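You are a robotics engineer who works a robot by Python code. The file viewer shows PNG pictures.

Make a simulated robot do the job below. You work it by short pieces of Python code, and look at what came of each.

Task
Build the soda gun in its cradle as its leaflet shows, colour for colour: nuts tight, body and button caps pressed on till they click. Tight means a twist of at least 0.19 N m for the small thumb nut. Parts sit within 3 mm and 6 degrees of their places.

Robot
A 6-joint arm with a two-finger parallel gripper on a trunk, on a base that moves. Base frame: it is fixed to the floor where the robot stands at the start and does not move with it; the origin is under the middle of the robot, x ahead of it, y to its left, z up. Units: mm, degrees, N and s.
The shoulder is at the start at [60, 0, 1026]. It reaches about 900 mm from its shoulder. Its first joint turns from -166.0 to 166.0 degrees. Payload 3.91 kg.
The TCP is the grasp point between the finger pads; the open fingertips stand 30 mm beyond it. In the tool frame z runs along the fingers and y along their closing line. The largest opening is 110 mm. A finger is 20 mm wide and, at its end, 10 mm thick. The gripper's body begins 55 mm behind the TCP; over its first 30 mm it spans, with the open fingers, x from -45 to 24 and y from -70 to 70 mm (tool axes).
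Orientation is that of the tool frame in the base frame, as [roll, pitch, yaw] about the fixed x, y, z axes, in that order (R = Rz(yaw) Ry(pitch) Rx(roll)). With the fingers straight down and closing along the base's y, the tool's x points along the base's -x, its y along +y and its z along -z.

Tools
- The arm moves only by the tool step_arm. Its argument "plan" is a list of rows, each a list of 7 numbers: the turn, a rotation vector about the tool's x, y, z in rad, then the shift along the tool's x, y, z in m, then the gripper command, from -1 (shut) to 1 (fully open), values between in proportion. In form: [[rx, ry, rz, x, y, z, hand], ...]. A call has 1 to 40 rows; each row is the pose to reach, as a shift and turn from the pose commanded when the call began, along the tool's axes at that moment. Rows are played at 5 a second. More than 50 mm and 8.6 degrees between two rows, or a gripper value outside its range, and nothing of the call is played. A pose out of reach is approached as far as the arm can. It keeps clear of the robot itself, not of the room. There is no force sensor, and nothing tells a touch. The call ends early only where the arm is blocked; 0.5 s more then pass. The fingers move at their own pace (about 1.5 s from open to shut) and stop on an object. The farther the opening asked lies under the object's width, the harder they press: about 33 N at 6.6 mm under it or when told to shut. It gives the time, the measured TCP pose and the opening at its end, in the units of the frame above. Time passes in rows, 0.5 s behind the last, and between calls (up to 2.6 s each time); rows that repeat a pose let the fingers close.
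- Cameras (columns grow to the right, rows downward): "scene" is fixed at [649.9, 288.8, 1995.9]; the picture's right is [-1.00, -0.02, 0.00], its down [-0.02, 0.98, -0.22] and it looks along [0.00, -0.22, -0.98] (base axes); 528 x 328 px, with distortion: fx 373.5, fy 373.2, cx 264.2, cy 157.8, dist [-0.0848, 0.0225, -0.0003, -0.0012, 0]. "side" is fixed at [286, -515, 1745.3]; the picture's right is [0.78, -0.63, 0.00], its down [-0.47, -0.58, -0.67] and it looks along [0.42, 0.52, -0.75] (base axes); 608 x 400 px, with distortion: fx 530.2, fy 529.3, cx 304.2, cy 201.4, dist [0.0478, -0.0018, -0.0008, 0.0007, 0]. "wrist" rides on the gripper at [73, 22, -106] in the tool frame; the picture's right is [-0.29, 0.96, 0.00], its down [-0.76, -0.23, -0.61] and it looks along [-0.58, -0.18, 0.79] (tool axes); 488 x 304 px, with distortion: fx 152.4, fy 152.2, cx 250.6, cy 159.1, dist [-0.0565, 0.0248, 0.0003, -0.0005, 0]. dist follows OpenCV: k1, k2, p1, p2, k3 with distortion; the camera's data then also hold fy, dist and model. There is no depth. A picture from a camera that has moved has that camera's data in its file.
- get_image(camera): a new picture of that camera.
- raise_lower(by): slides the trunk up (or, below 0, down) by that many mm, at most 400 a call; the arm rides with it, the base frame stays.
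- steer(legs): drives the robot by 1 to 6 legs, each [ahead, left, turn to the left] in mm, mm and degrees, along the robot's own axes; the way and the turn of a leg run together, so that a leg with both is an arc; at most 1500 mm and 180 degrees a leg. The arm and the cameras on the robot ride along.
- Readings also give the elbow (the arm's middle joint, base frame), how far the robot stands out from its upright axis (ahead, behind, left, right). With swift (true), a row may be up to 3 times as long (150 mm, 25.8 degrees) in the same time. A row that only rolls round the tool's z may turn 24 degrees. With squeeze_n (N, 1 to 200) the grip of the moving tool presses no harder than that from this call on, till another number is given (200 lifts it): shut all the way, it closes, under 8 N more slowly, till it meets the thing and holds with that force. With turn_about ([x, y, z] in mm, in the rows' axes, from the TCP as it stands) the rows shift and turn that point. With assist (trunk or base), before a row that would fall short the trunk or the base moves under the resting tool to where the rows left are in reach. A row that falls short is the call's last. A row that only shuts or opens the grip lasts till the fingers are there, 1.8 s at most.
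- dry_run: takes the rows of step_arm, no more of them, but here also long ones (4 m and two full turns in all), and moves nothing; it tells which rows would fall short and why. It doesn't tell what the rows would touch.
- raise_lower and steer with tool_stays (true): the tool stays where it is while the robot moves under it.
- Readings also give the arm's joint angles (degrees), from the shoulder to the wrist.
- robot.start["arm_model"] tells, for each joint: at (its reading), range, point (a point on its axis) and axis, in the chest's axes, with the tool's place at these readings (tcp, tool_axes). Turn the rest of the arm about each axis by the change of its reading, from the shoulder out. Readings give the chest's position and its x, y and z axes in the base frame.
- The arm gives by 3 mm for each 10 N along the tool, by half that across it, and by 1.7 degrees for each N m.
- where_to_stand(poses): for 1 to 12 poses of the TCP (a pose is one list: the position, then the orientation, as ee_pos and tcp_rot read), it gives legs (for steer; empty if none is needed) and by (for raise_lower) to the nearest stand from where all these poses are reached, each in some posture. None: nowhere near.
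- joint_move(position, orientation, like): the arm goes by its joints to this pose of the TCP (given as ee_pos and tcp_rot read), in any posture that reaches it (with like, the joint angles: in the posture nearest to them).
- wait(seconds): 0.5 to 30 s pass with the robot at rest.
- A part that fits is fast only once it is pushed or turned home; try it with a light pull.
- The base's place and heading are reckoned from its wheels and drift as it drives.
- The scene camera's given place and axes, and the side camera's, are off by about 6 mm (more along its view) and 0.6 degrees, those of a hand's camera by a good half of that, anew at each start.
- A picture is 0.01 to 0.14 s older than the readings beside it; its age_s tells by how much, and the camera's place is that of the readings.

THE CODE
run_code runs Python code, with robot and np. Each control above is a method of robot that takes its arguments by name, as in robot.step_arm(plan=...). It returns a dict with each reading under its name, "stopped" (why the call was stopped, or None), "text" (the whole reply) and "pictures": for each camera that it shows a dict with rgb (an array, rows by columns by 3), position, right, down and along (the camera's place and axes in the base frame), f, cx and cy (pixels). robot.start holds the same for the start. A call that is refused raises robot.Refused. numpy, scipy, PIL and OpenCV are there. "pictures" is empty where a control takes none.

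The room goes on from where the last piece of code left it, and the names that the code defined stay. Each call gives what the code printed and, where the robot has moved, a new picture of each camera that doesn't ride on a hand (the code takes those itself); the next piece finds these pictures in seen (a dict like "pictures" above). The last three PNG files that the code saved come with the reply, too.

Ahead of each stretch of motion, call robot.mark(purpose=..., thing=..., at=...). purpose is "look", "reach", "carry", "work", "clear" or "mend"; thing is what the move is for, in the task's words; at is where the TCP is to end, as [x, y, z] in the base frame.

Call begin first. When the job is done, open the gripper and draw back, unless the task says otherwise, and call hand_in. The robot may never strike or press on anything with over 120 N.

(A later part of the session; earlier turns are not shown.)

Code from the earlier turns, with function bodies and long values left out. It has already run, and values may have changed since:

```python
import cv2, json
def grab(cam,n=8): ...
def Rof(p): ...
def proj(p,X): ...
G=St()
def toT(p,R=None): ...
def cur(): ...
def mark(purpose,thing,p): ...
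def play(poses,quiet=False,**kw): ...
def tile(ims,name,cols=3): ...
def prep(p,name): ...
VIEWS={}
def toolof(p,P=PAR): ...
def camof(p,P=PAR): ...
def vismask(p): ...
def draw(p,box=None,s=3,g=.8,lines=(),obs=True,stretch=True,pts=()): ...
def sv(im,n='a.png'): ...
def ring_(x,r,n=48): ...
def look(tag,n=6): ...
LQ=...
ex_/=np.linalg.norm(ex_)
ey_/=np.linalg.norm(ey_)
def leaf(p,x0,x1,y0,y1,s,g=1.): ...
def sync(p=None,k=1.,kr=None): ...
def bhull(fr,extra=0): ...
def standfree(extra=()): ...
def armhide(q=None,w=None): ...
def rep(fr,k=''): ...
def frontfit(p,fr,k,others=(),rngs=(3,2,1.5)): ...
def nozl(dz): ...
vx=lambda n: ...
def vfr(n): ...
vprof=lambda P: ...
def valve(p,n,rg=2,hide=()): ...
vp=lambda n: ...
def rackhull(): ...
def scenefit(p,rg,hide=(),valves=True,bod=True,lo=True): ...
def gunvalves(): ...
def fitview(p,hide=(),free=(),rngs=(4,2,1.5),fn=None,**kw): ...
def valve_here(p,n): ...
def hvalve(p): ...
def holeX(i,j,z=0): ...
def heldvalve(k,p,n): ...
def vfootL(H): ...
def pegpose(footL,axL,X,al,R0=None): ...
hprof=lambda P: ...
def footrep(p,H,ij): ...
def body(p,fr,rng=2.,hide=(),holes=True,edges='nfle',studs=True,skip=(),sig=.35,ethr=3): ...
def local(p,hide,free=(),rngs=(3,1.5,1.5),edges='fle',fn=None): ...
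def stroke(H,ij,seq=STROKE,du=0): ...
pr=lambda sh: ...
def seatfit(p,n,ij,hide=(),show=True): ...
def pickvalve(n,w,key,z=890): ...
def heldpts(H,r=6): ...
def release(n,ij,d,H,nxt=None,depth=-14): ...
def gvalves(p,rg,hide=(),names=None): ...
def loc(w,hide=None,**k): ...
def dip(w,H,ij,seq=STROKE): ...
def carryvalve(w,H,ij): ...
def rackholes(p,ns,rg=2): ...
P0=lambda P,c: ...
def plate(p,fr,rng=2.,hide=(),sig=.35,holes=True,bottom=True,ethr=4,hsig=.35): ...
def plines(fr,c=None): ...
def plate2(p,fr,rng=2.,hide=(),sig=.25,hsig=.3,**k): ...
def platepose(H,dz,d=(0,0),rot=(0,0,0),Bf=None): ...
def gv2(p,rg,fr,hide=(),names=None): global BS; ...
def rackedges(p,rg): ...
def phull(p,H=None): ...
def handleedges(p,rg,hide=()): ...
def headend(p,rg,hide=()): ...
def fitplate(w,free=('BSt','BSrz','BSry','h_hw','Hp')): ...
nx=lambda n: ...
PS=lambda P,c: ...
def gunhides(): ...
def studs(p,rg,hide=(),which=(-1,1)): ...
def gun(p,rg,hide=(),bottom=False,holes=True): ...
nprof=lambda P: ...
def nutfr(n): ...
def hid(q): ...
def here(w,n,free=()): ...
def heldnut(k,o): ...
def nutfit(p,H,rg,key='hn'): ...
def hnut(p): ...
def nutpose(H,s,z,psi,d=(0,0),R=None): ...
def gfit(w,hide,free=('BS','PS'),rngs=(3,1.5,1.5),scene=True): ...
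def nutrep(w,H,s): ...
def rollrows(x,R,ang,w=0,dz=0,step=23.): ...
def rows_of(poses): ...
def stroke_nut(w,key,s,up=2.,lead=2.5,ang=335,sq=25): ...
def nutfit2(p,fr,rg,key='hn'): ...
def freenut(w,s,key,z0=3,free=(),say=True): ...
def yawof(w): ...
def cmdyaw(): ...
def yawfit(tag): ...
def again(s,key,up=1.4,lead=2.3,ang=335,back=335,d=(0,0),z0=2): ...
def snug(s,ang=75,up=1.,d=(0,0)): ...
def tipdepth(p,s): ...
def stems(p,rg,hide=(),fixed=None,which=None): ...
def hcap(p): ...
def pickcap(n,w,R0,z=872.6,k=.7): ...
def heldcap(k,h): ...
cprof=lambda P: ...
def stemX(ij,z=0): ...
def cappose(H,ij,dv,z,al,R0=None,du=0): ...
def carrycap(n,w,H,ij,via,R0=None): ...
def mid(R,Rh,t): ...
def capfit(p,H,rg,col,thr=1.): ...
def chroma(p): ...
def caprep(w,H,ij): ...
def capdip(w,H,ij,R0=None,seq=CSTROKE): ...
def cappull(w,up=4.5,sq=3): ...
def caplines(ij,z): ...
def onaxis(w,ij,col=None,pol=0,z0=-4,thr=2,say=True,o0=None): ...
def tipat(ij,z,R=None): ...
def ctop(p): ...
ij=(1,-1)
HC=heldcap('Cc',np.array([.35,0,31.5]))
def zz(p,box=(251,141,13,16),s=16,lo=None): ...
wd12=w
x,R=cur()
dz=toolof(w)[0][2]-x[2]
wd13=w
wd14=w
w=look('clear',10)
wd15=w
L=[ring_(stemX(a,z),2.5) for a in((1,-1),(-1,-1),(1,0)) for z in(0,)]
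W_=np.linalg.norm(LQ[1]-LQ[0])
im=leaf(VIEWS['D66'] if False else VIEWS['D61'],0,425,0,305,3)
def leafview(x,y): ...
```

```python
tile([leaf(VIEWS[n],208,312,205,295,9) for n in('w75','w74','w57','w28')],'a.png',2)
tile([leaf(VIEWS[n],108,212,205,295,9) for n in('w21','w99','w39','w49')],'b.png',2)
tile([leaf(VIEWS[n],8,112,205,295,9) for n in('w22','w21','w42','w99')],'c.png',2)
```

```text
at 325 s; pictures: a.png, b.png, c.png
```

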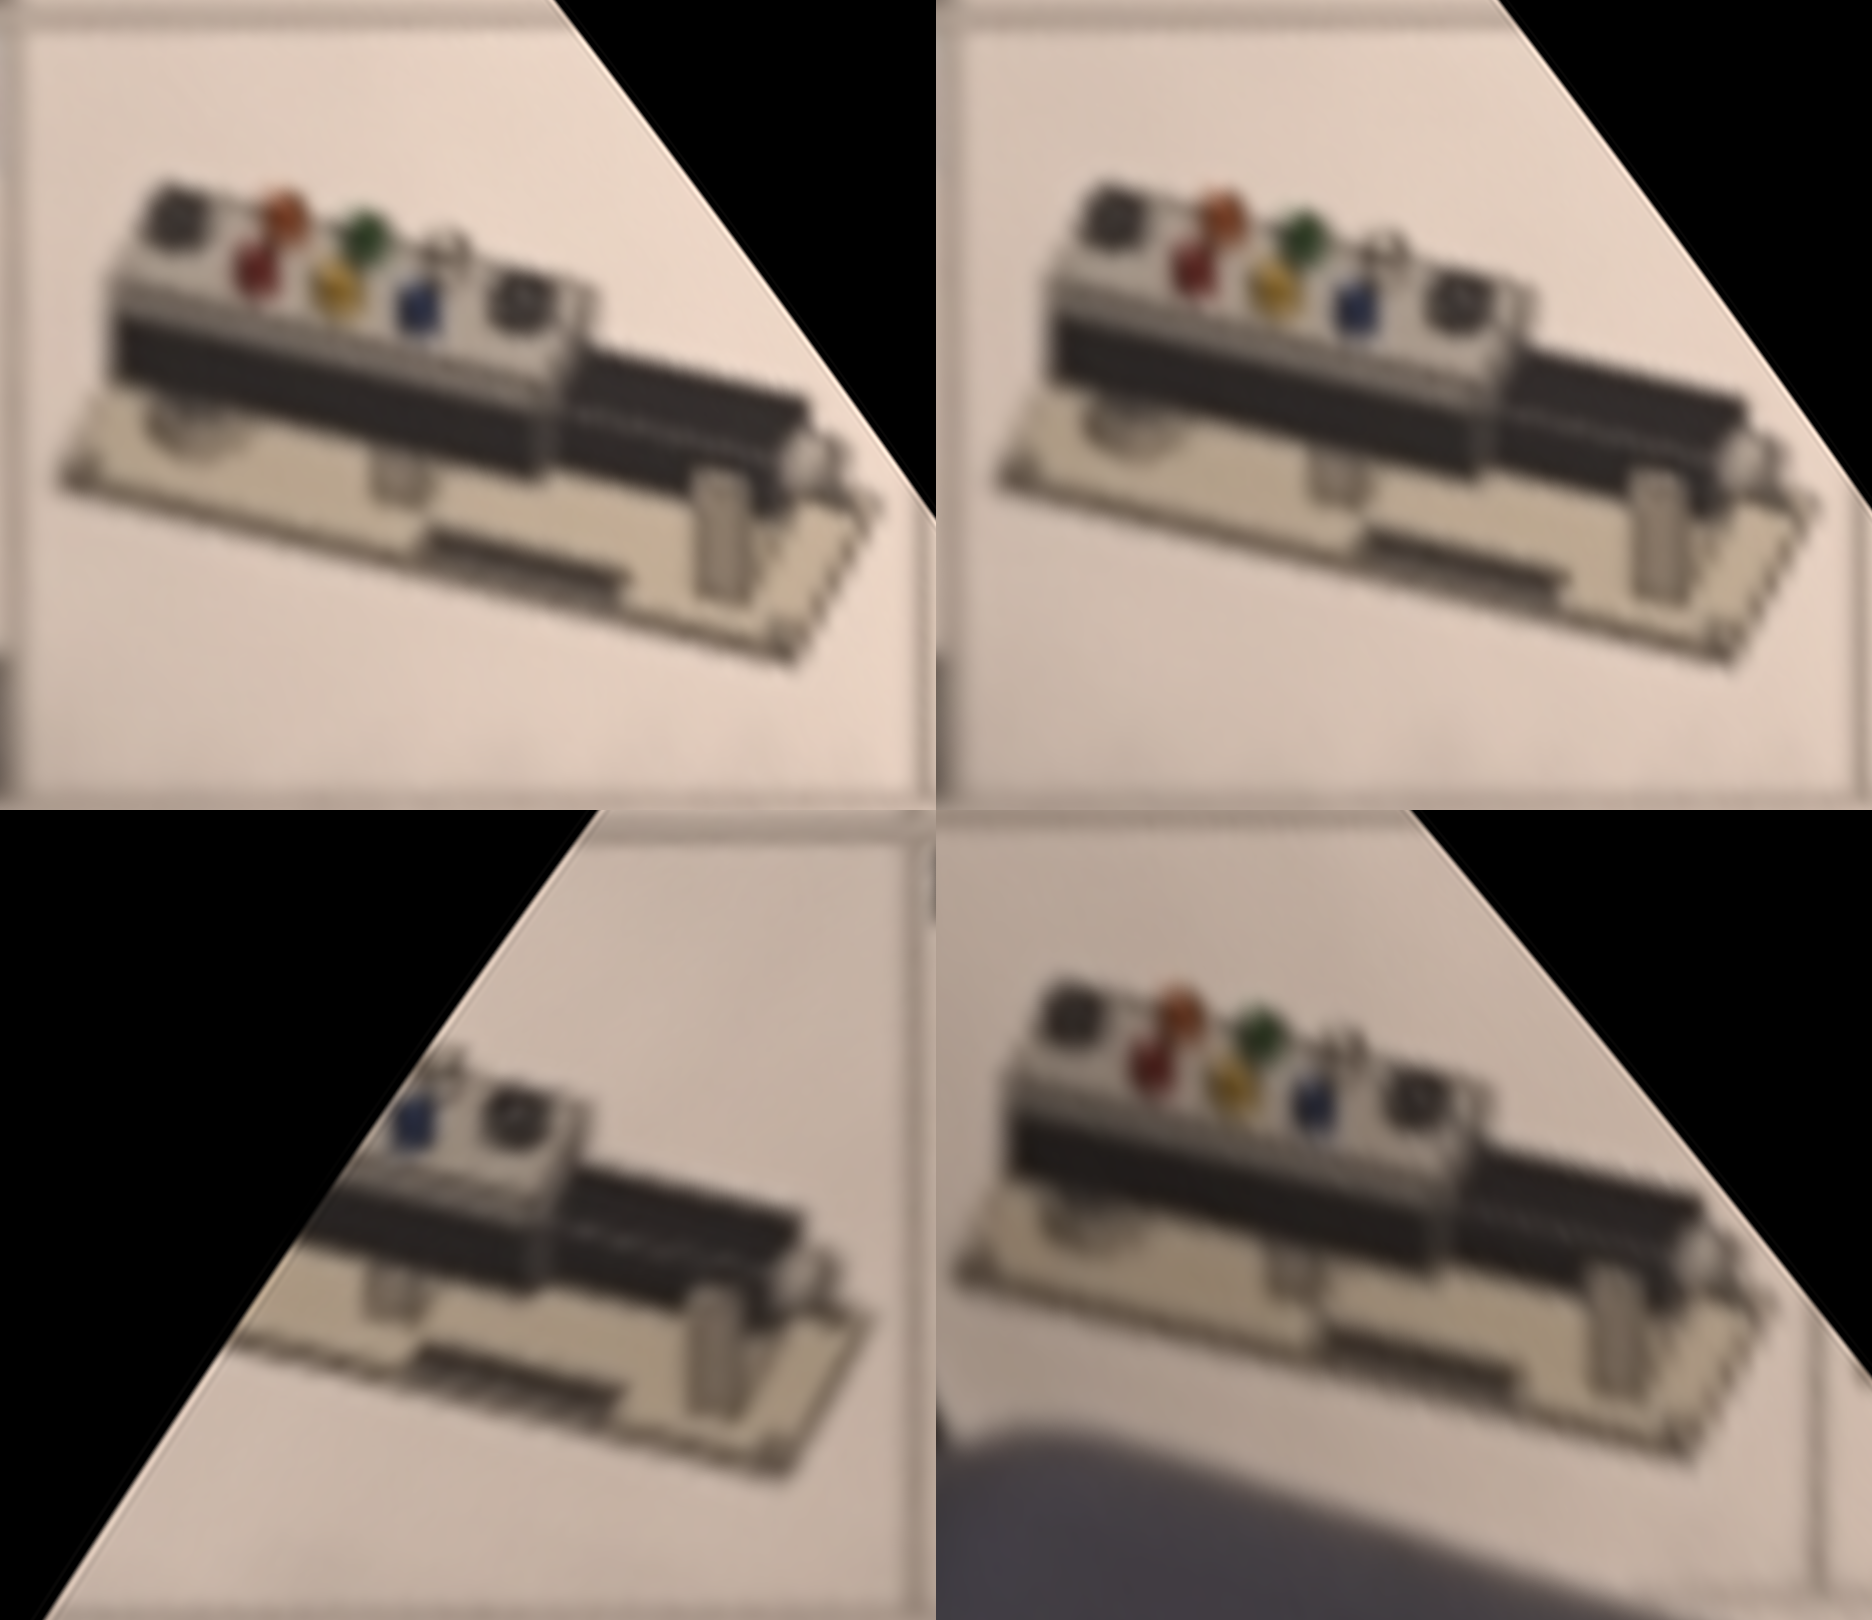

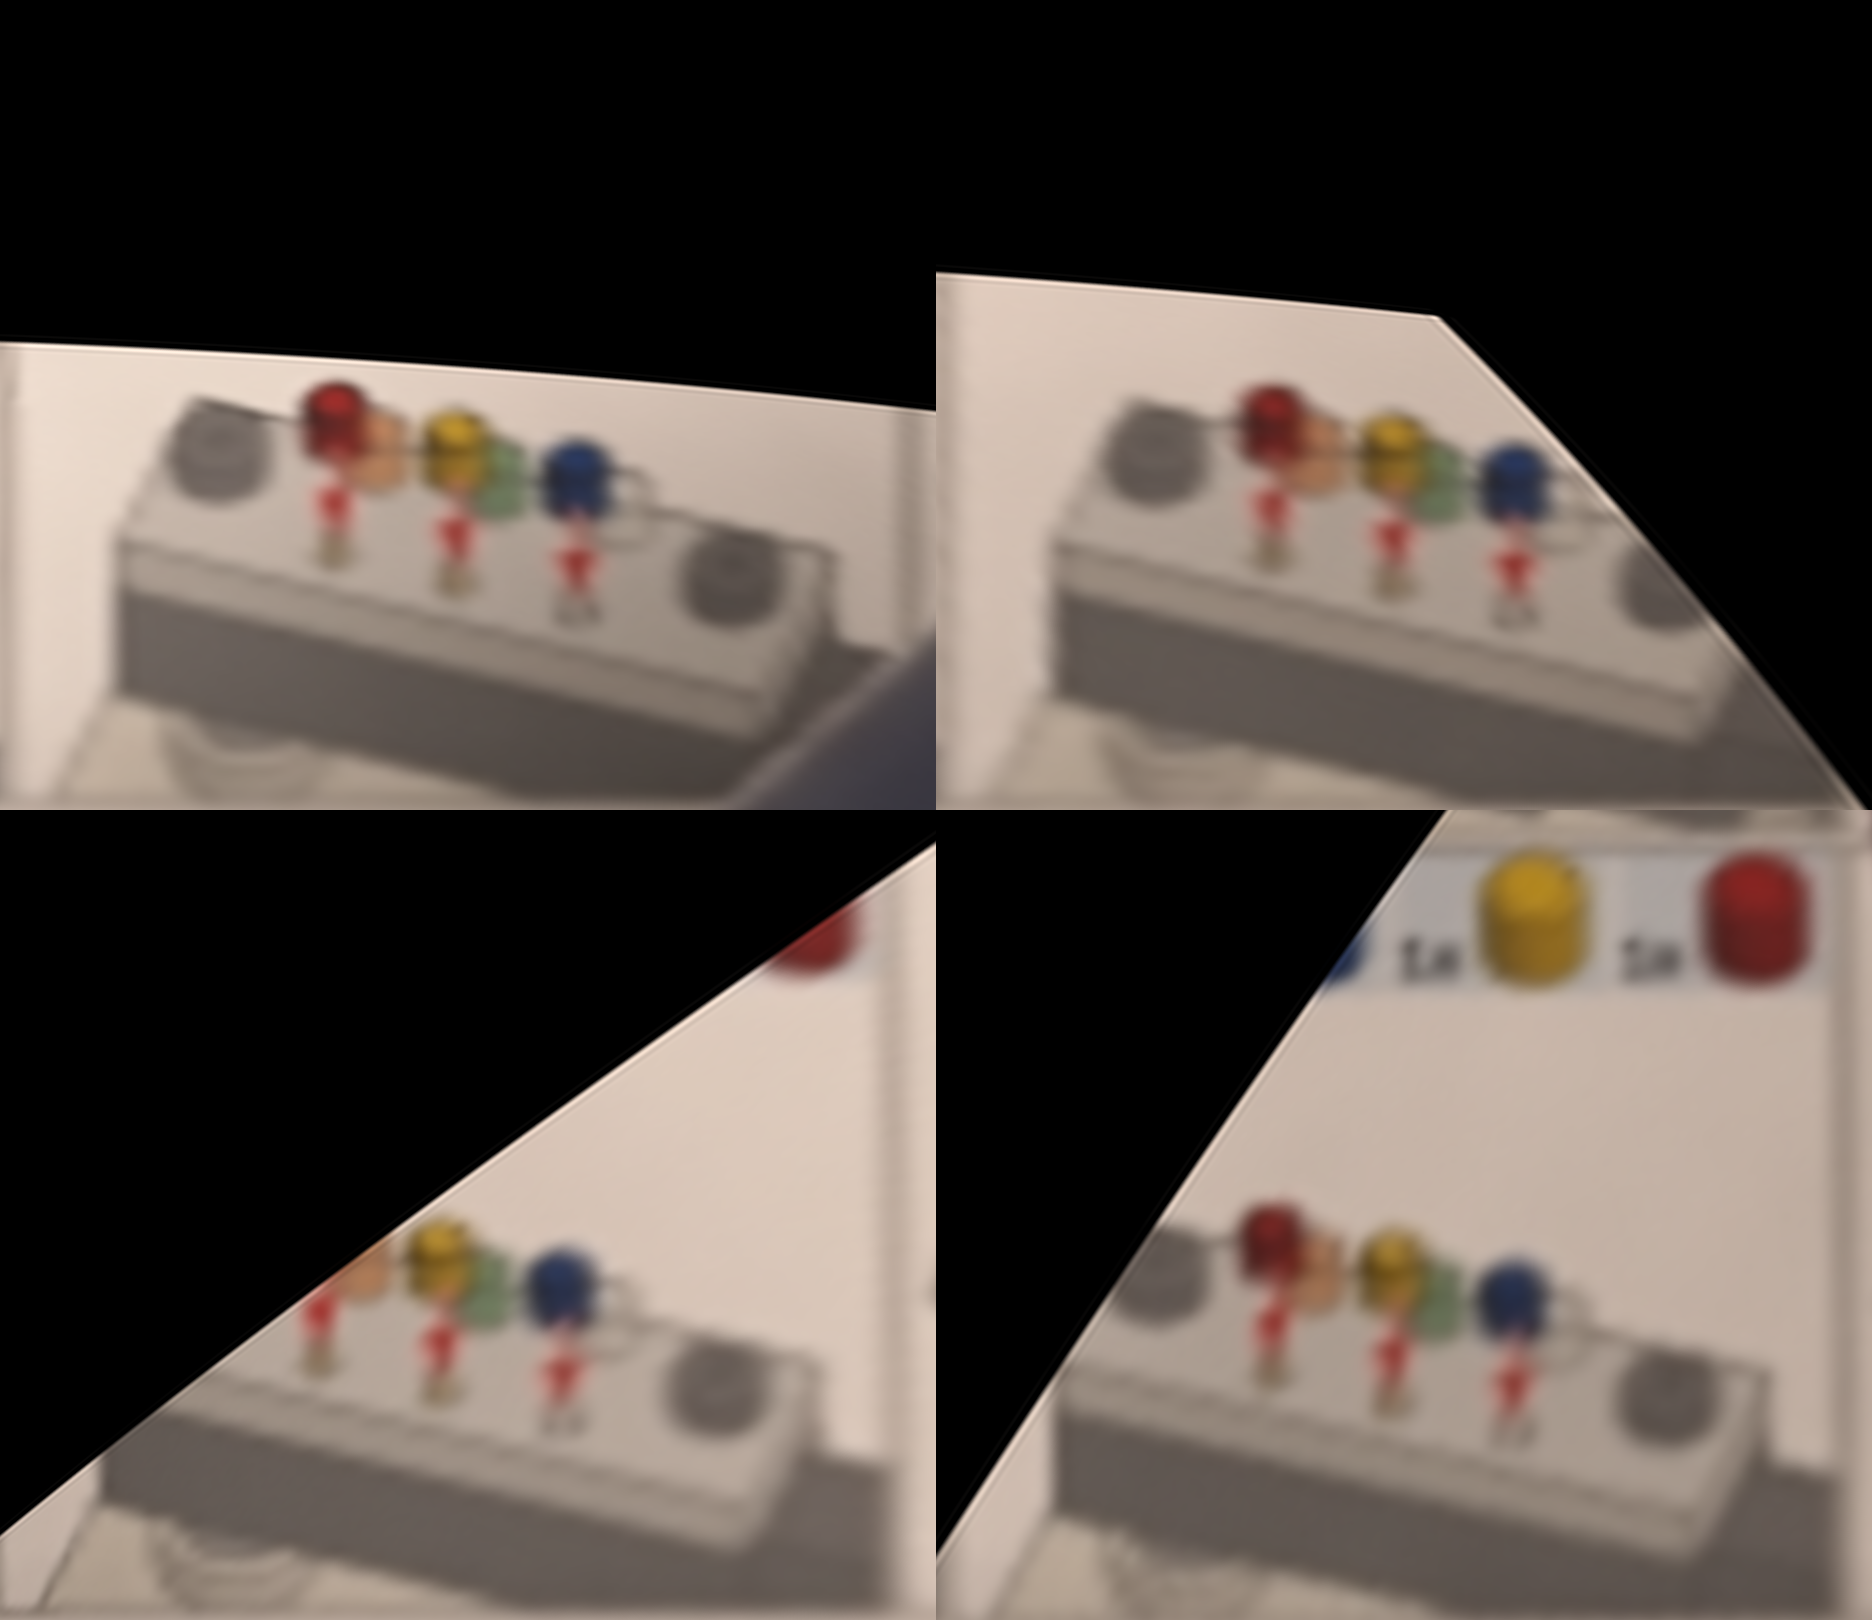

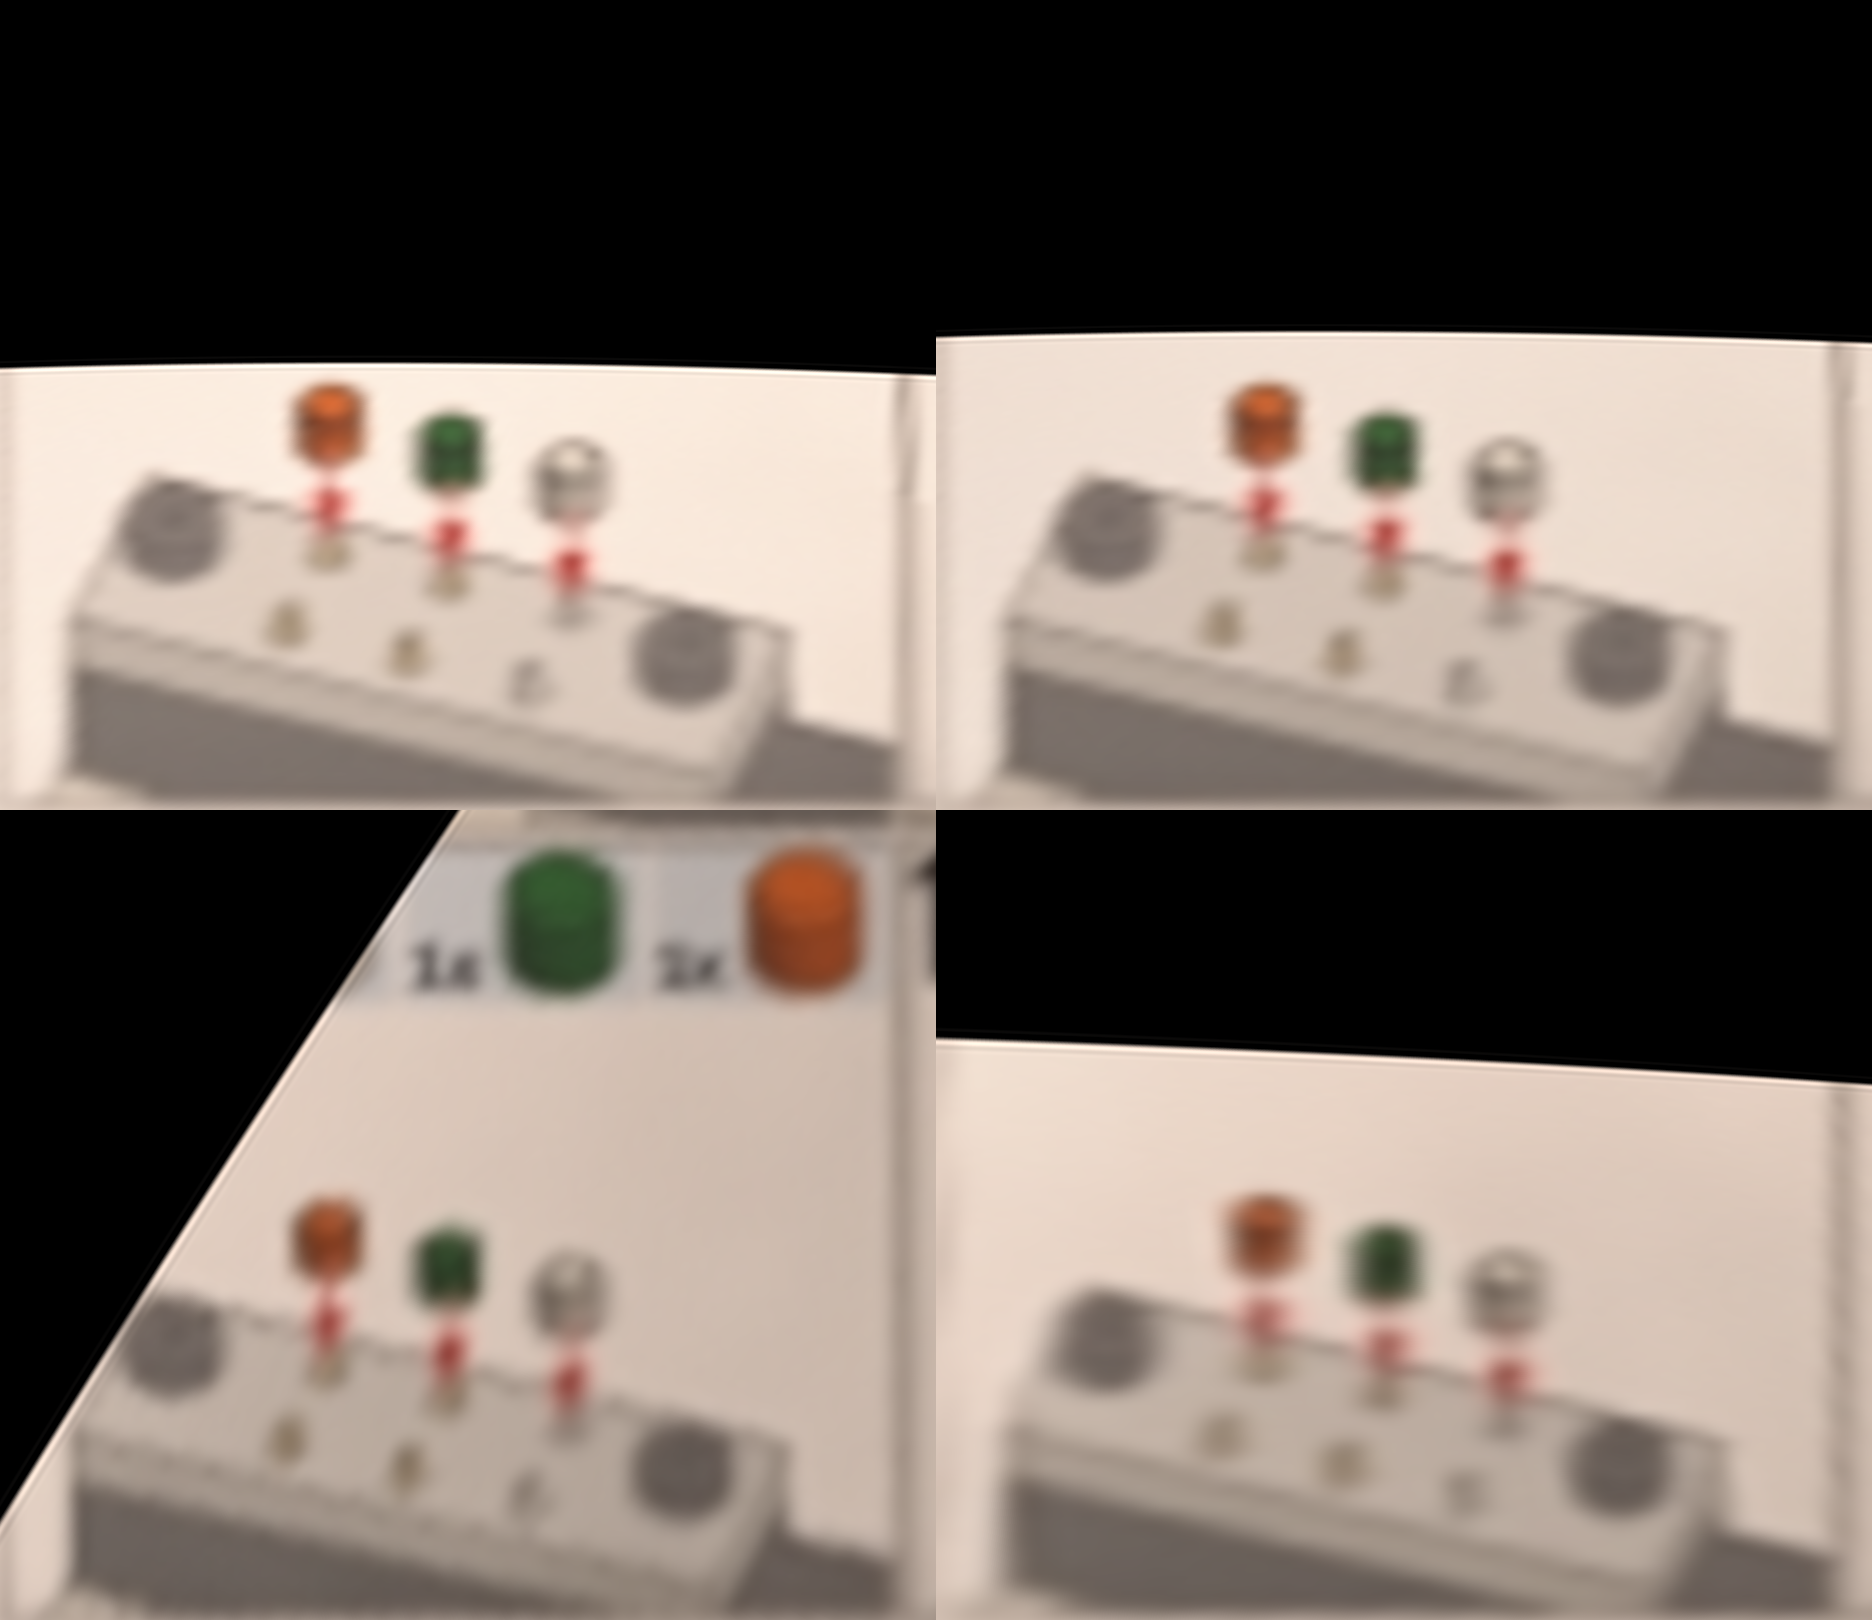

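```python
w=wd15;gfit(w,hcap);sync(w,k=1,kr=.7)
mark('mend','white button cap',cappose(HC,ij,0,-5,0)[0])
play([(*cappose(HC,ij,0,z,0),0) for z in(20,9,4,2.5)])
w=look('hover4');wd16=w;gfit(w,hcap);d=caprep(w,HC,ij)
tile([zz(p) for p in(wd14,wd15,wd16)],'a.png',3)
```

```text
w131 res 0.17 dt [0.62, -0.91, 0.41] dr [-0.01, -0.07, 0.1] BS [621.45, 327.86, 917.85] [0.16, 0.42, -0.11] PS [np.float64(0.11), np.float64(0.04), np.float64(0.04)]
true-cmd [0.76, -1.32, 0.8] rot [0.2, 0.12, 0.05]
t 326.1 meas [637.4 298.9 974.6] err [ 0.5  3.  -0.6] rot [-0.2, -0.1, -0.04] w 14.7 q [13, 26, 0, 126, 0, 29, 2] 
w132 res 0.18 dt [-1.07, -1.04, -0.66] dr [0.03, -0.04, 0.08] BS [621.22, 327.97, 917.93] [0.19, 0.46, -0.07] PS [np.float64(0.05), np.float64(0.07), np.float64(0.05)]
cap base - stem top [-0.28, 0.81, 0.77] cmd deficit -1.67
at 326 s; pictures: scene, side, a.png
```

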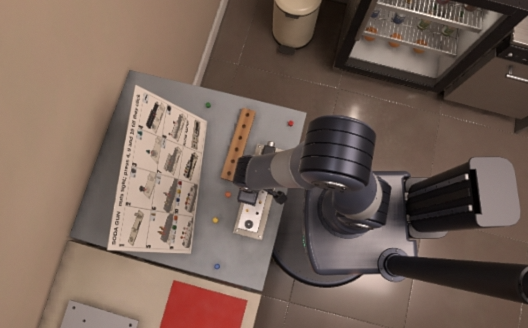

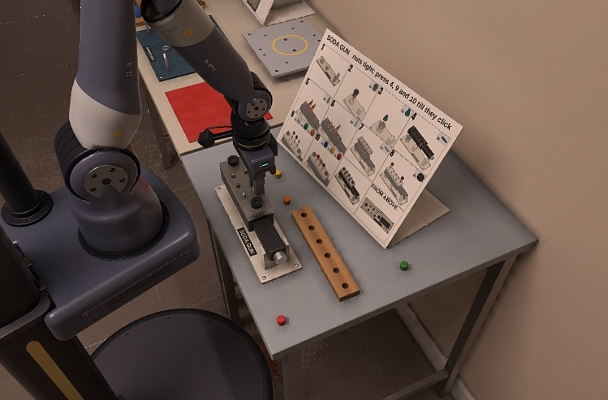

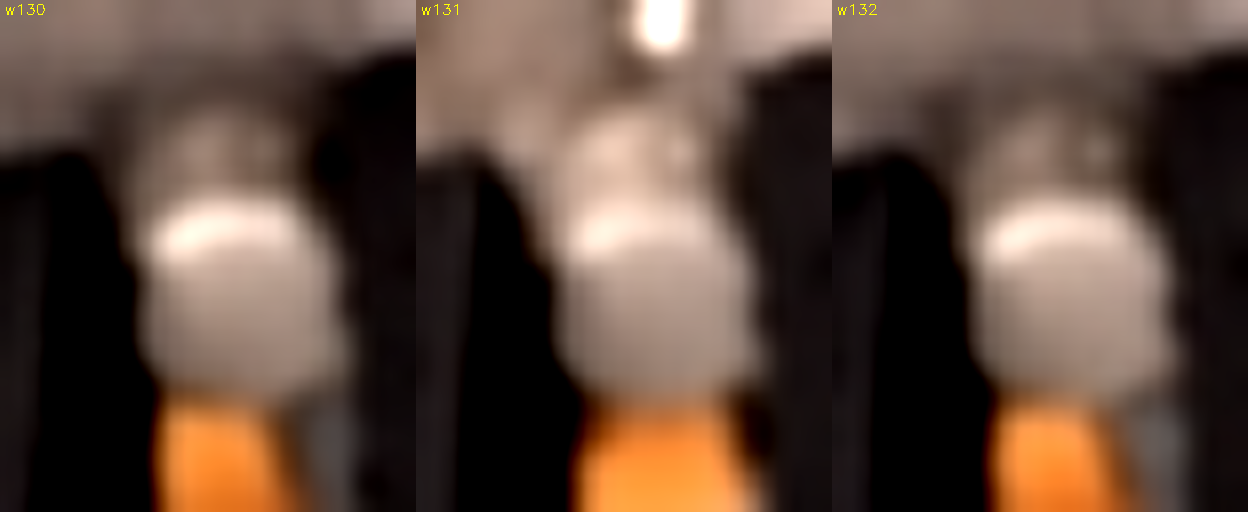

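```python
sync(w,k=(.7,.8,.8),kr=.4)
play([(*cappose(HC,ij,0,z,0),0) for z in(.8,-.8,-2.8,-5.5)])
w=look('in4');wd17=w;gfit(w,hcap);d=caprep(w,HC,ij)
tile([zz(p) for p in(wd16,wd17)],'a.png',3)
```

```text
true-cmd [-0.6, 1.03, -1.67] rot [-0.18, -0.21, 0.04]
t 327.1 meas [637.7 298.9 967.7] err [0.9 2.8 0.5] rot [-0.3, 0.0, -0.14] w 14.7 q [13, 27, 0, 126, 0, 28, 2] 
w133 res 0.19 dt [0.16, -2.04, 0.45] dr [0.04, -0.05, 0.06] BS [621.4, 327.88, 917.89] [0.18, 0.42, -0.08] PS [np.float64(0.1), np.float64(0.05), np.float64(0.05)]
cap base - stem top [0.57, 0.34, -3.87] cmd deficit 1.61
at 327 s; pictures: scene, side, a.png
```

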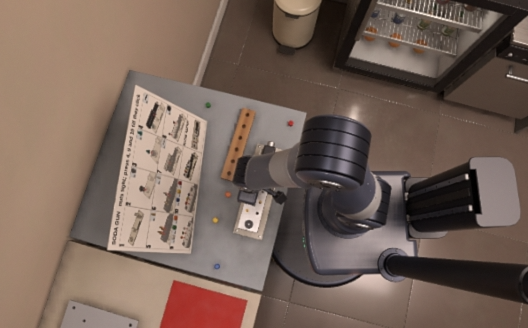

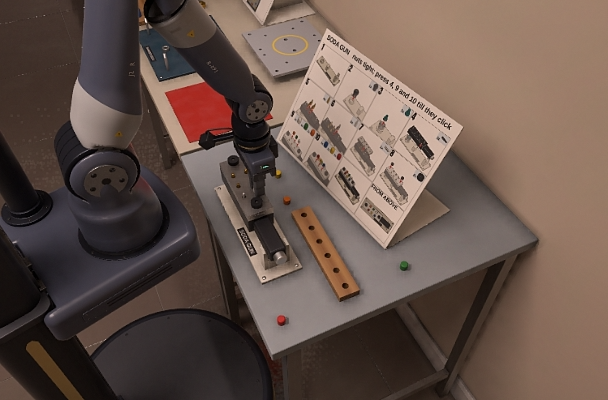

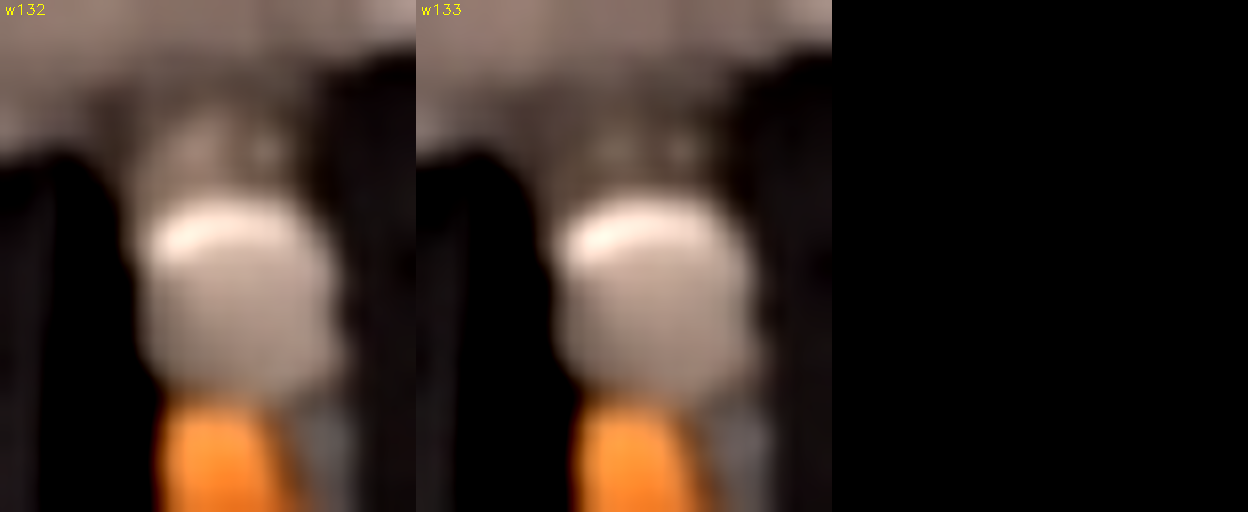

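```python
sync(w,k=(.8,.8,0),kr=.3)
mark('work','white button cap',cappose(HC,ij,0,-5.5,0)[0])
play([(*cappose(HC,ij,0,z,0),0) for z in(-7,-9,-11.2)])
w=look('press4');wd18=w;gfit(w,hcap);d=caprep(w,HC,ij)
tile([zz(p) for p in(wd17,wd18)],'a.png',3)
```

```text
true-cmd [0.75, 0.32, 1.61] rot [-0.15, -0.04, -0.0]
t 328.0 meas [637.8 298.5 967.6] err [1.  2.5 6.1] rot [-0.1, -0.1, -0.04] w 14.7 q [13, 27, 0, 125, 0, 28, 2] 
w134 res 0.17 dt [-0.41, -2.01, -0.3] dr [0.03, -0.03, 0.02] BS [621.38, 327.85, 917.86] [0.17, 0.42, -0.1] PS [np.float64(0.09), np.float64(0.04), np.float64(0.04)]
cap base - stem top [0.37, 0.11, -4.45] cmd deficit 6.73
at 328 s; pictures: scene, side, a.png
```

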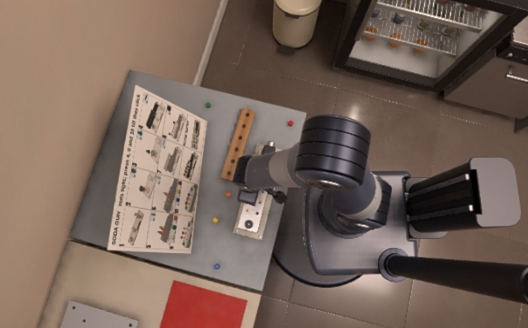

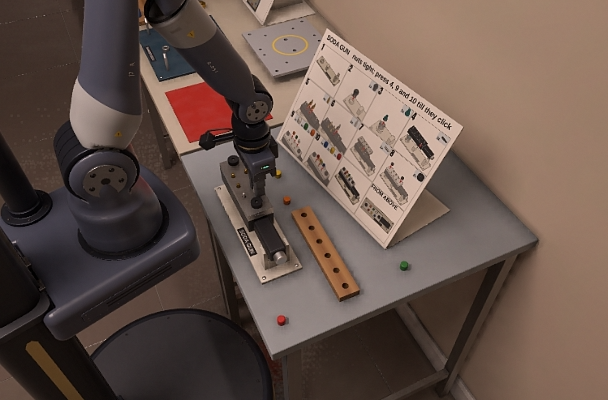

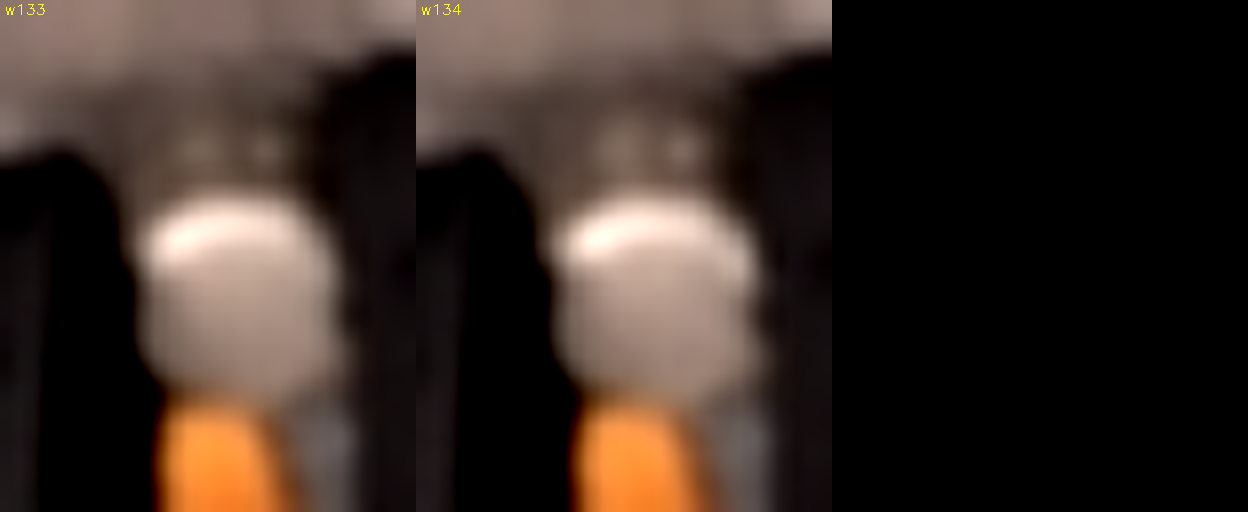

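```python
for k,(p,R,ee,rot,gw) in list(enumerate(G.log))[-45:]:
    x,Rt=toT(p,R);print(k,np.round(x,1),np.round(np.array(ee)-p,1),np.round(rot,1),gw)
print(G.last['text'])
```

```text
102 [620.8 395.8 965.6] [0.7 1.5 1. ] [180.    0.   21.5] 23.9
103 [620.8 395.8 965.6] [2.1 1.6 0.2] [-179.9    0.    20.9] 31.7
104 [620.8 395.8 965.6] [1.  0.6 2.1] [179.9   0.   21.5] 23.7
105 [620.8 395.8 965.6] [1.5 0.2 1.8] [179.8  -0.1  21. ] 32.0
106 [713.9 459.3 900. ] [0.6 0.2 0.7] [-179.8    0.   171.1] 39.7
107 [714.  458.8 873.2] [0.8 1.7 1.3] [179.9   0.1 171.2] 23.8
108 [621.7 260.1 984.3] [-1.1  1.7  1. ] [-179.9    0.1  -33.9] 23.8
109 [621.1 259.2 975.9] [ 0.9  2.8 -0.2] [-179.9    0.1  -34.1] 23.8
110 [621.1 259.2 968.9] [0.8 1.7 1.6] [179.9   0.2  -8.2] 23.6
111 [621.2 259.2 968. ] [-0.2  1.   0.4] [179.9   0.   -8. ] 23.4
112 [621.2 259.2 967.1] [-0.5  1.   0.8] [-180.     0.    -7.9] 22.3
113 [621.2 259.2 966.5] [0.4 2.2 1.6] [-179.9    0.    -7.9] 24.1
114 [621.2 259.2 965.7] [ 1.4  1.2 -0.5] [-179.7    0.    -8.1] 23.3
115 [621.2 259.2 965.7] [ 1.9  2.2 -1.1] [-179.9    0.2   -7.8] 32.3
116 [620.7 259.7 965.7] [ 0.9  2.4 -0.2] [-179.9    0.1   -7.6] 23.4
117 [620.7 259.7 965.7] [ 2.2  0.3 -1.1] [-179.8    0.2   -7.9] 32.6
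118 [728.8 542.3 898. ] [ 1.8 -0.2  0.1] [179.9   0.1  85.8] 28.4
119 [728.8 542.3 872.6] [1.8 1.  0.7] [180.   -0.4  85.9] 14.6
120 [635.4 286.9 981.4] [-0.1  0.4 -0.7] [168.   -0.1 166.2] 14.6
121 [635.2 295.7 970.6] [1.8 2.2 0.3] [-179.9    0.   166.2] 14.6
122 [634.6 295.2 959.6] [2.9 1.7 7. ] [180.    0.2 166.2] 15.0
123 [634.6 295.2 968. ] [2.2 0.8 0.7] [180.    0.1 166.2] 14.9
124 [634.6 295.2 973. ] [ 2.4  0.2 -0.4] [180.    0.1 166.2] 15.3
125 [634.6 295.2 978. ] [ 0.9  0.2 -1. ] [180.    0.1 166.2] 15.3
126 [636.2 295.7 966. ] [1.1 1.5 1.7] [-179.9    0.   166. ] 14.8
127 [635.9 295.4 985. ] [ 1.1 -0.9  0.6] [-179.9    0.1  166. ] 21.7
128 [636.3 295.6 973.2] [2.  2.2 8.1] [-179.7    0.2  166. ] 0.0
129 [636.3 295.6 965.2] [ 1.7  1.8 15.9] [179.9   0.4 166.1] 0.0
130 [636.5 295.5 969.6] [ 1.1  3.2 -1.3] [-179.9   -0.1  166. ] 20.8
131 [636.3 295.5 969.7] [ 1.3  1.7 -0.3] [-179.9   -0.2  166. ] 15.6
132 [636.5 295.5 976.7] [ 0.1  1.6 -2.5] [-179.8   -0.2  166. ] 15.6
133 [636.4 295.4 980.7] [ 1.   0.7 -0.3] [-179.9   -0.2  166. ] 15.6
134 [636.9 296.  974.8] [-0.3  1.1 -0.4] [-179.8   -0.2  166. ] 14.6
135 [636.8 295.9 973.5] [0.4 0.1 0.5] [179.8   0.  166. ] 14.6
136 [636.8 295.9 970.2] [1.  0.7 0.1] [179.8   0.  166. ] 14.6
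137 [636.8 296.  966.7] [0.1 1.2 3.5] [179.8   0.  166. ] 14.6
138 [636.7 296.  963.7] [0.2 1.6 6.4] [179.8   0.1 166. ] 14.6
139 [636.8 296.  959.7] [1.1 0.9 8.6] [179.6   0.2 166. ] 14.9
140 [636.6 296.  968.2] [ 1.6 -0.1  2.4] [179.7  -0.2 166.1] 14.6
141 [636.6 296.  968.2] [1.5 0.4 2.2] [179.8  -0.2 166.1] 15.3
142 [636.6 296.  972.5] [-0.1  1.4  2. ] [179.8  -0.2 166.1] 15.3
143 [ 637.1  295.8 1000.7] [ 0.1 -1.  -0.1] [179.8  -0.2 166.1] 14.7
144 [637.  295.9 975.2] [ 1.2  2.8 -0.6] [-179.8    0.1  166.1] 14.7
145 [636.7 296.1 967.2] [1.6 2.5 0.5] [-179.7    0.   166. ] 14.7
146 [636.8 296.  961.5] [1.6 2.2 6.1] [-179.9    0.1  166.1] 14.7
time_s: 328.0
ee_pos: [679.7, 126.7, 967.5]
tcp_rot: [-179.9, 0.1, 166.1]
grip_width: 14.7
joint angles: [13.4, 26.9, 0.0, 125.3, 0.0, 27.7, 1.5]
elbow: [551.7, 153.7, 1482.7]
joints allow a turn about the tool's z of: [170.0, -170.0]
trunk travel left (down, up): [-586.0, 4.0]
robot x, y, heading: [358.1, 182.6, 0.8]
stands out: [374.0, 296.0, 296.0, 296.0]
chest position: [357.7, 182.1, 1145.4]
chest axes: [[0.9998, 0.018, 0.0004], [-0.018, 0.9998, -0.0006], [-0.0004, 0.0006, 1.0]]
at 328 s; pictures: none, as the robot has not moved
```

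```python
mark('work','white button cap (light pull)',cur()[0]+[0,0,12])
wd19=cappull(wd18,6,2)
caprep(wd19,HC,ij)
sv(tile([zz(wd18),zz(wd19)],2),'a') if False else None
import PIL.Image as PI
im=np.hstack([zz(wd18),zz(wd19)]);PI.fromarray(im).save('a.png')
```

```text
t 329.5 meas [637.8 296.6 974.5] err [1.  0.6 0.3] rot [-0.2, 0.0, -0.04] w 15.3 q [13, 26, 0, 125, 0, 29, 2] 
w135 res 0.20 dt [-0.3, -1.36, -1.23] dr [0.0, -0.02, 0.08] BS [621.4, 327.83, 917.82] [0.12, 0.4, 0.0] PS [np.float64(0.1), np.float64(0.03), np.float64(0.08)]
hand rose 5.56
cap base - stem top [0.41, -0.42, 1.11] cmd deficit -0.44
at 330 s; pictures: scene, side, a.png
```

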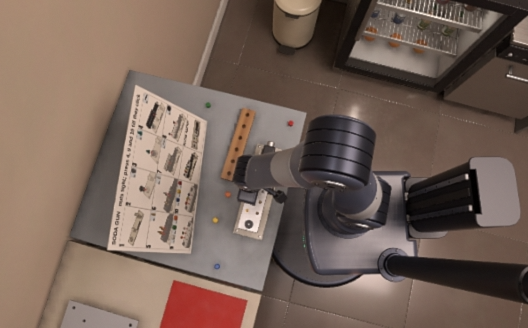

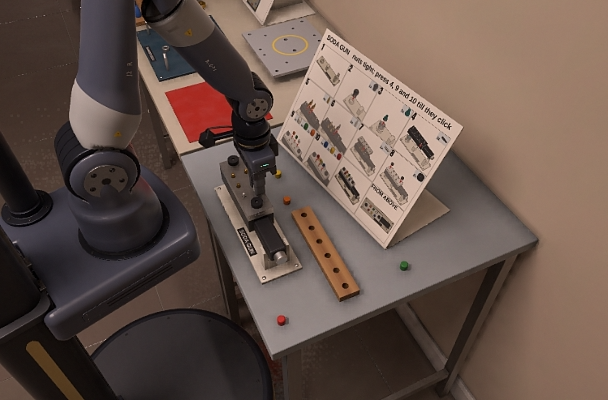

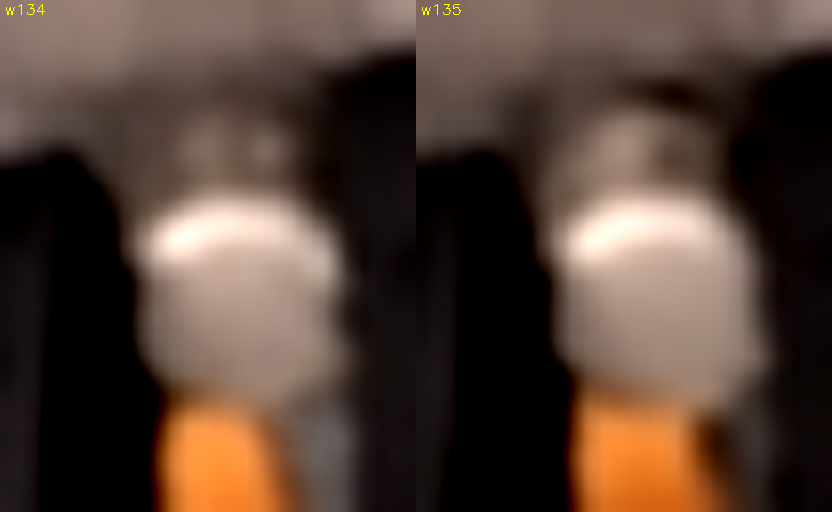

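```python
for k,(p,R,ee,rot,gw) in list(enumerate(G.log))[:48]:
    x,Rt=toT(p,R);print(k,np.round(x,1),np.round(np.array(ee)-p,1),np.round(rot,1),gw)
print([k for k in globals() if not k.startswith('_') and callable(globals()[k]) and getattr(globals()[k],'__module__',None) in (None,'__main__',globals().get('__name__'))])
f=wd19['f64'];print(f.shape)
sub=f[90:200,190:320].astype(np.float32);im=cv2.resize(sub,None,fx=9,fy=9,interpolation=cv2.INTER_CUBIC)
PI.fromarray(np.clip(im*1.4,0,255).astype(np.uint8)).save('a.png')
```

```text
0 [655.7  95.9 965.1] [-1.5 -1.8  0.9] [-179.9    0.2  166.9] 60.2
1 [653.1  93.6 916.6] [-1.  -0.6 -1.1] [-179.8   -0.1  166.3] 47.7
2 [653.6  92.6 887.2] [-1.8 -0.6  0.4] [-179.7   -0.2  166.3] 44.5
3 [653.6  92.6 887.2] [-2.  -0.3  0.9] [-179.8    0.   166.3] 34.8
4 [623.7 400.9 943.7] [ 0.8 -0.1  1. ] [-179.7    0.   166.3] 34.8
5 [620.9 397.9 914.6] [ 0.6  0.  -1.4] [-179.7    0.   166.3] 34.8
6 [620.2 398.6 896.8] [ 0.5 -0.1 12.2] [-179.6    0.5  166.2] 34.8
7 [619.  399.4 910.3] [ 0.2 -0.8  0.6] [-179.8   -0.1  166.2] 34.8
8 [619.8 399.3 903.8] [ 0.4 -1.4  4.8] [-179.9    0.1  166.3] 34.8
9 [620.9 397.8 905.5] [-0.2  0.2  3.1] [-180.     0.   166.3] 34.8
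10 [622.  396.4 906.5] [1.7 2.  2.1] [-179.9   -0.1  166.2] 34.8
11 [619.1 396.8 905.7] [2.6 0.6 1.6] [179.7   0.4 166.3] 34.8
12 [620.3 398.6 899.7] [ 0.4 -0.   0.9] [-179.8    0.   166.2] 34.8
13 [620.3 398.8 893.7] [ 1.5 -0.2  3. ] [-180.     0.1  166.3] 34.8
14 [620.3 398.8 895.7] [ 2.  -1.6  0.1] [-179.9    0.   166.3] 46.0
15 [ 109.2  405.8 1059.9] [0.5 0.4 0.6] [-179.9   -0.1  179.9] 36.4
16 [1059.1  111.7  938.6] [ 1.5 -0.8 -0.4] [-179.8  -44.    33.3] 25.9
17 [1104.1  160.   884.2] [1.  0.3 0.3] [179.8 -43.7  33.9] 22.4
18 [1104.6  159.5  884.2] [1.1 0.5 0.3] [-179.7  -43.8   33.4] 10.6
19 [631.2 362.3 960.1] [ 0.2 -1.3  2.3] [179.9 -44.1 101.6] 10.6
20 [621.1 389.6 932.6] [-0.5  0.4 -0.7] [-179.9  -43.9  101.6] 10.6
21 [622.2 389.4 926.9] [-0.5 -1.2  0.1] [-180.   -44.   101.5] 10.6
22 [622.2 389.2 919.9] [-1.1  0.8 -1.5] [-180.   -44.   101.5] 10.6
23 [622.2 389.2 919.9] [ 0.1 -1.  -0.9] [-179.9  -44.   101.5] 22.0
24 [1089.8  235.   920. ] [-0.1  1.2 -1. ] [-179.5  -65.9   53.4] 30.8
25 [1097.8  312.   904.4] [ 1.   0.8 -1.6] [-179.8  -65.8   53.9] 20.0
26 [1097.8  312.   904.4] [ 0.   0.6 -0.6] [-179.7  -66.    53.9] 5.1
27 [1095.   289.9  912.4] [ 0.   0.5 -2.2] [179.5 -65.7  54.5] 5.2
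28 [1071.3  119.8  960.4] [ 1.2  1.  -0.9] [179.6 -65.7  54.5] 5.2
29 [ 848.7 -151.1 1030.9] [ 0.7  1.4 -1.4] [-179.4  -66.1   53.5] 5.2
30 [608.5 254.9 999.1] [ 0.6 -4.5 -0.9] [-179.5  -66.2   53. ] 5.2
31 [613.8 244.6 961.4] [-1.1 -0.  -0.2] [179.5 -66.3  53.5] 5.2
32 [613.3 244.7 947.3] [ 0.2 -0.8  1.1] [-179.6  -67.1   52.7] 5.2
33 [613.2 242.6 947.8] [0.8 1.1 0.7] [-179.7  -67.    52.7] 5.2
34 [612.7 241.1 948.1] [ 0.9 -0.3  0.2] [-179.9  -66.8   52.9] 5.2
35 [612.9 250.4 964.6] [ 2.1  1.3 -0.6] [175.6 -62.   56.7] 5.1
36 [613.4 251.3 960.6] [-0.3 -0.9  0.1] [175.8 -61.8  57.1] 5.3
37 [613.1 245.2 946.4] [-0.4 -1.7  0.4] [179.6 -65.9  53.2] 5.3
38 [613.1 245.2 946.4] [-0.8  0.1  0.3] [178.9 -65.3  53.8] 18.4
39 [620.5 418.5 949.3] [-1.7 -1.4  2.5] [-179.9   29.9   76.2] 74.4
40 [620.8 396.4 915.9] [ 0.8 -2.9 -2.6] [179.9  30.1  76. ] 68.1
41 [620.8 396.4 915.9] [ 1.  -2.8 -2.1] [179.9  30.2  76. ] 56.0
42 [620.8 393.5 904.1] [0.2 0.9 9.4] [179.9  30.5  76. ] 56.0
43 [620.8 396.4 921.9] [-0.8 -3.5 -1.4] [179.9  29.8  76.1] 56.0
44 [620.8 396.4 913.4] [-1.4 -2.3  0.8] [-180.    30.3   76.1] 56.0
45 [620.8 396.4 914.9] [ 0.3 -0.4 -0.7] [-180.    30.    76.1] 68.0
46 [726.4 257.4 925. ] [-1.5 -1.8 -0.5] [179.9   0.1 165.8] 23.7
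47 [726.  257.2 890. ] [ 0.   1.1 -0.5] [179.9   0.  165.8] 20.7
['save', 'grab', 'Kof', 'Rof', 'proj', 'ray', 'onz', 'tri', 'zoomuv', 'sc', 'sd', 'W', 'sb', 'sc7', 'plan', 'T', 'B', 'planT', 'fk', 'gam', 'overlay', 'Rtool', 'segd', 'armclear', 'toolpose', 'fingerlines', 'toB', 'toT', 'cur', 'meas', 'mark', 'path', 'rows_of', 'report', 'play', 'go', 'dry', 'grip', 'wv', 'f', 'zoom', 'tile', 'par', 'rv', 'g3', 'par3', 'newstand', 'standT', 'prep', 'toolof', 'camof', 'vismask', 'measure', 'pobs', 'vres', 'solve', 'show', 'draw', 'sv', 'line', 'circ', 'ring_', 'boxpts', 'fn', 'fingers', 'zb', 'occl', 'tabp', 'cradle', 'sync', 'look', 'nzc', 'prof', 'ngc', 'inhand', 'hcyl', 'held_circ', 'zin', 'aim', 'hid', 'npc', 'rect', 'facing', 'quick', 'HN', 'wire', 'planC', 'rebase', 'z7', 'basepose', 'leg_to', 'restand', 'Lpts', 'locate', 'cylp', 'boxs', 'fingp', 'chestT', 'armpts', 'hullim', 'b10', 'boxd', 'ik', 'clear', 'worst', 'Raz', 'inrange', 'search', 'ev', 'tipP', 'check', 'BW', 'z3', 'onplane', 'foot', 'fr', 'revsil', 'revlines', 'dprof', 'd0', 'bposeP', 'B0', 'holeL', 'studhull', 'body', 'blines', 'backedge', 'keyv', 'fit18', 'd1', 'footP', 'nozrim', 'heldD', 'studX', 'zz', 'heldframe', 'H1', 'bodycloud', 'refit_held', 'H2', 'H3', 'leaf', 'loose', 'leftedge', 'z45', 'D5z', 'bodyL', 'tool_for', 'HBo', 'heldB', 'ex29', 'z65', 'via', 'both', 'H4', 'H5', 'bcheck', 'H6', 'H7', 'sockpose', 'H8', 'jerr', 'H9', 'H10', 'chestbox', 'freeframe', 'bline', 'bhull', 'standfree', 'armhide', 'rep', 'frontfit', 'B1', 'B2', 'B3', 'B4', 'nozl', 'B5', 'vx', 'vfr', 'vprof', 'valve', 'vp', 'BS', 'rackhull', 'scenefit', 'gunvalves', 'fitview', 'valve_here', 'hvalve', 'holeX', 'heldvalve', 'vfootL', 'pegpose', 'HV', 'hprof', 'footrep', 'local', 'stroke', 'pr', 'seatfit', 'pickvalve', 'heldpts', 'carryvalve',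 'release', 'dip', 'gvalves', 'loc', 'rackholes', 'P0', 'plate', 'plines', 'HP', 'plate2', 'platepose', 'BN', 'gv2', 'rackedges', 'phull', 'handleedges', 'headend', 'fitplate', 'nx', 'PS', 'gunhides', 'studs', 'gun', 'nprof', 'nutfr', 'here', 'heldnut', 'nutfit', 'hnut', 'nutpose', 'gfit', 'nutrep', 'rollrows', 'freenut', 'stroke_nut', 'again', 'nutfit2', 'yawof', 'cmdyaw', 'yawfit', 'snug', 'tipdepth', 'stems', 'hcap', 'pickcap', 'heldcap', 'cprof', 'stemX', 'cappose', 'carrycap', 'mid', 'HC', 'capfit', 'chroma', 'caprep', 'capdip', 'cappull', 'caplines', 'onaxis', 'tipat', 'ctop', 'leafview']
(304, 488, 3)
at 330 s; pictures: a.png
```

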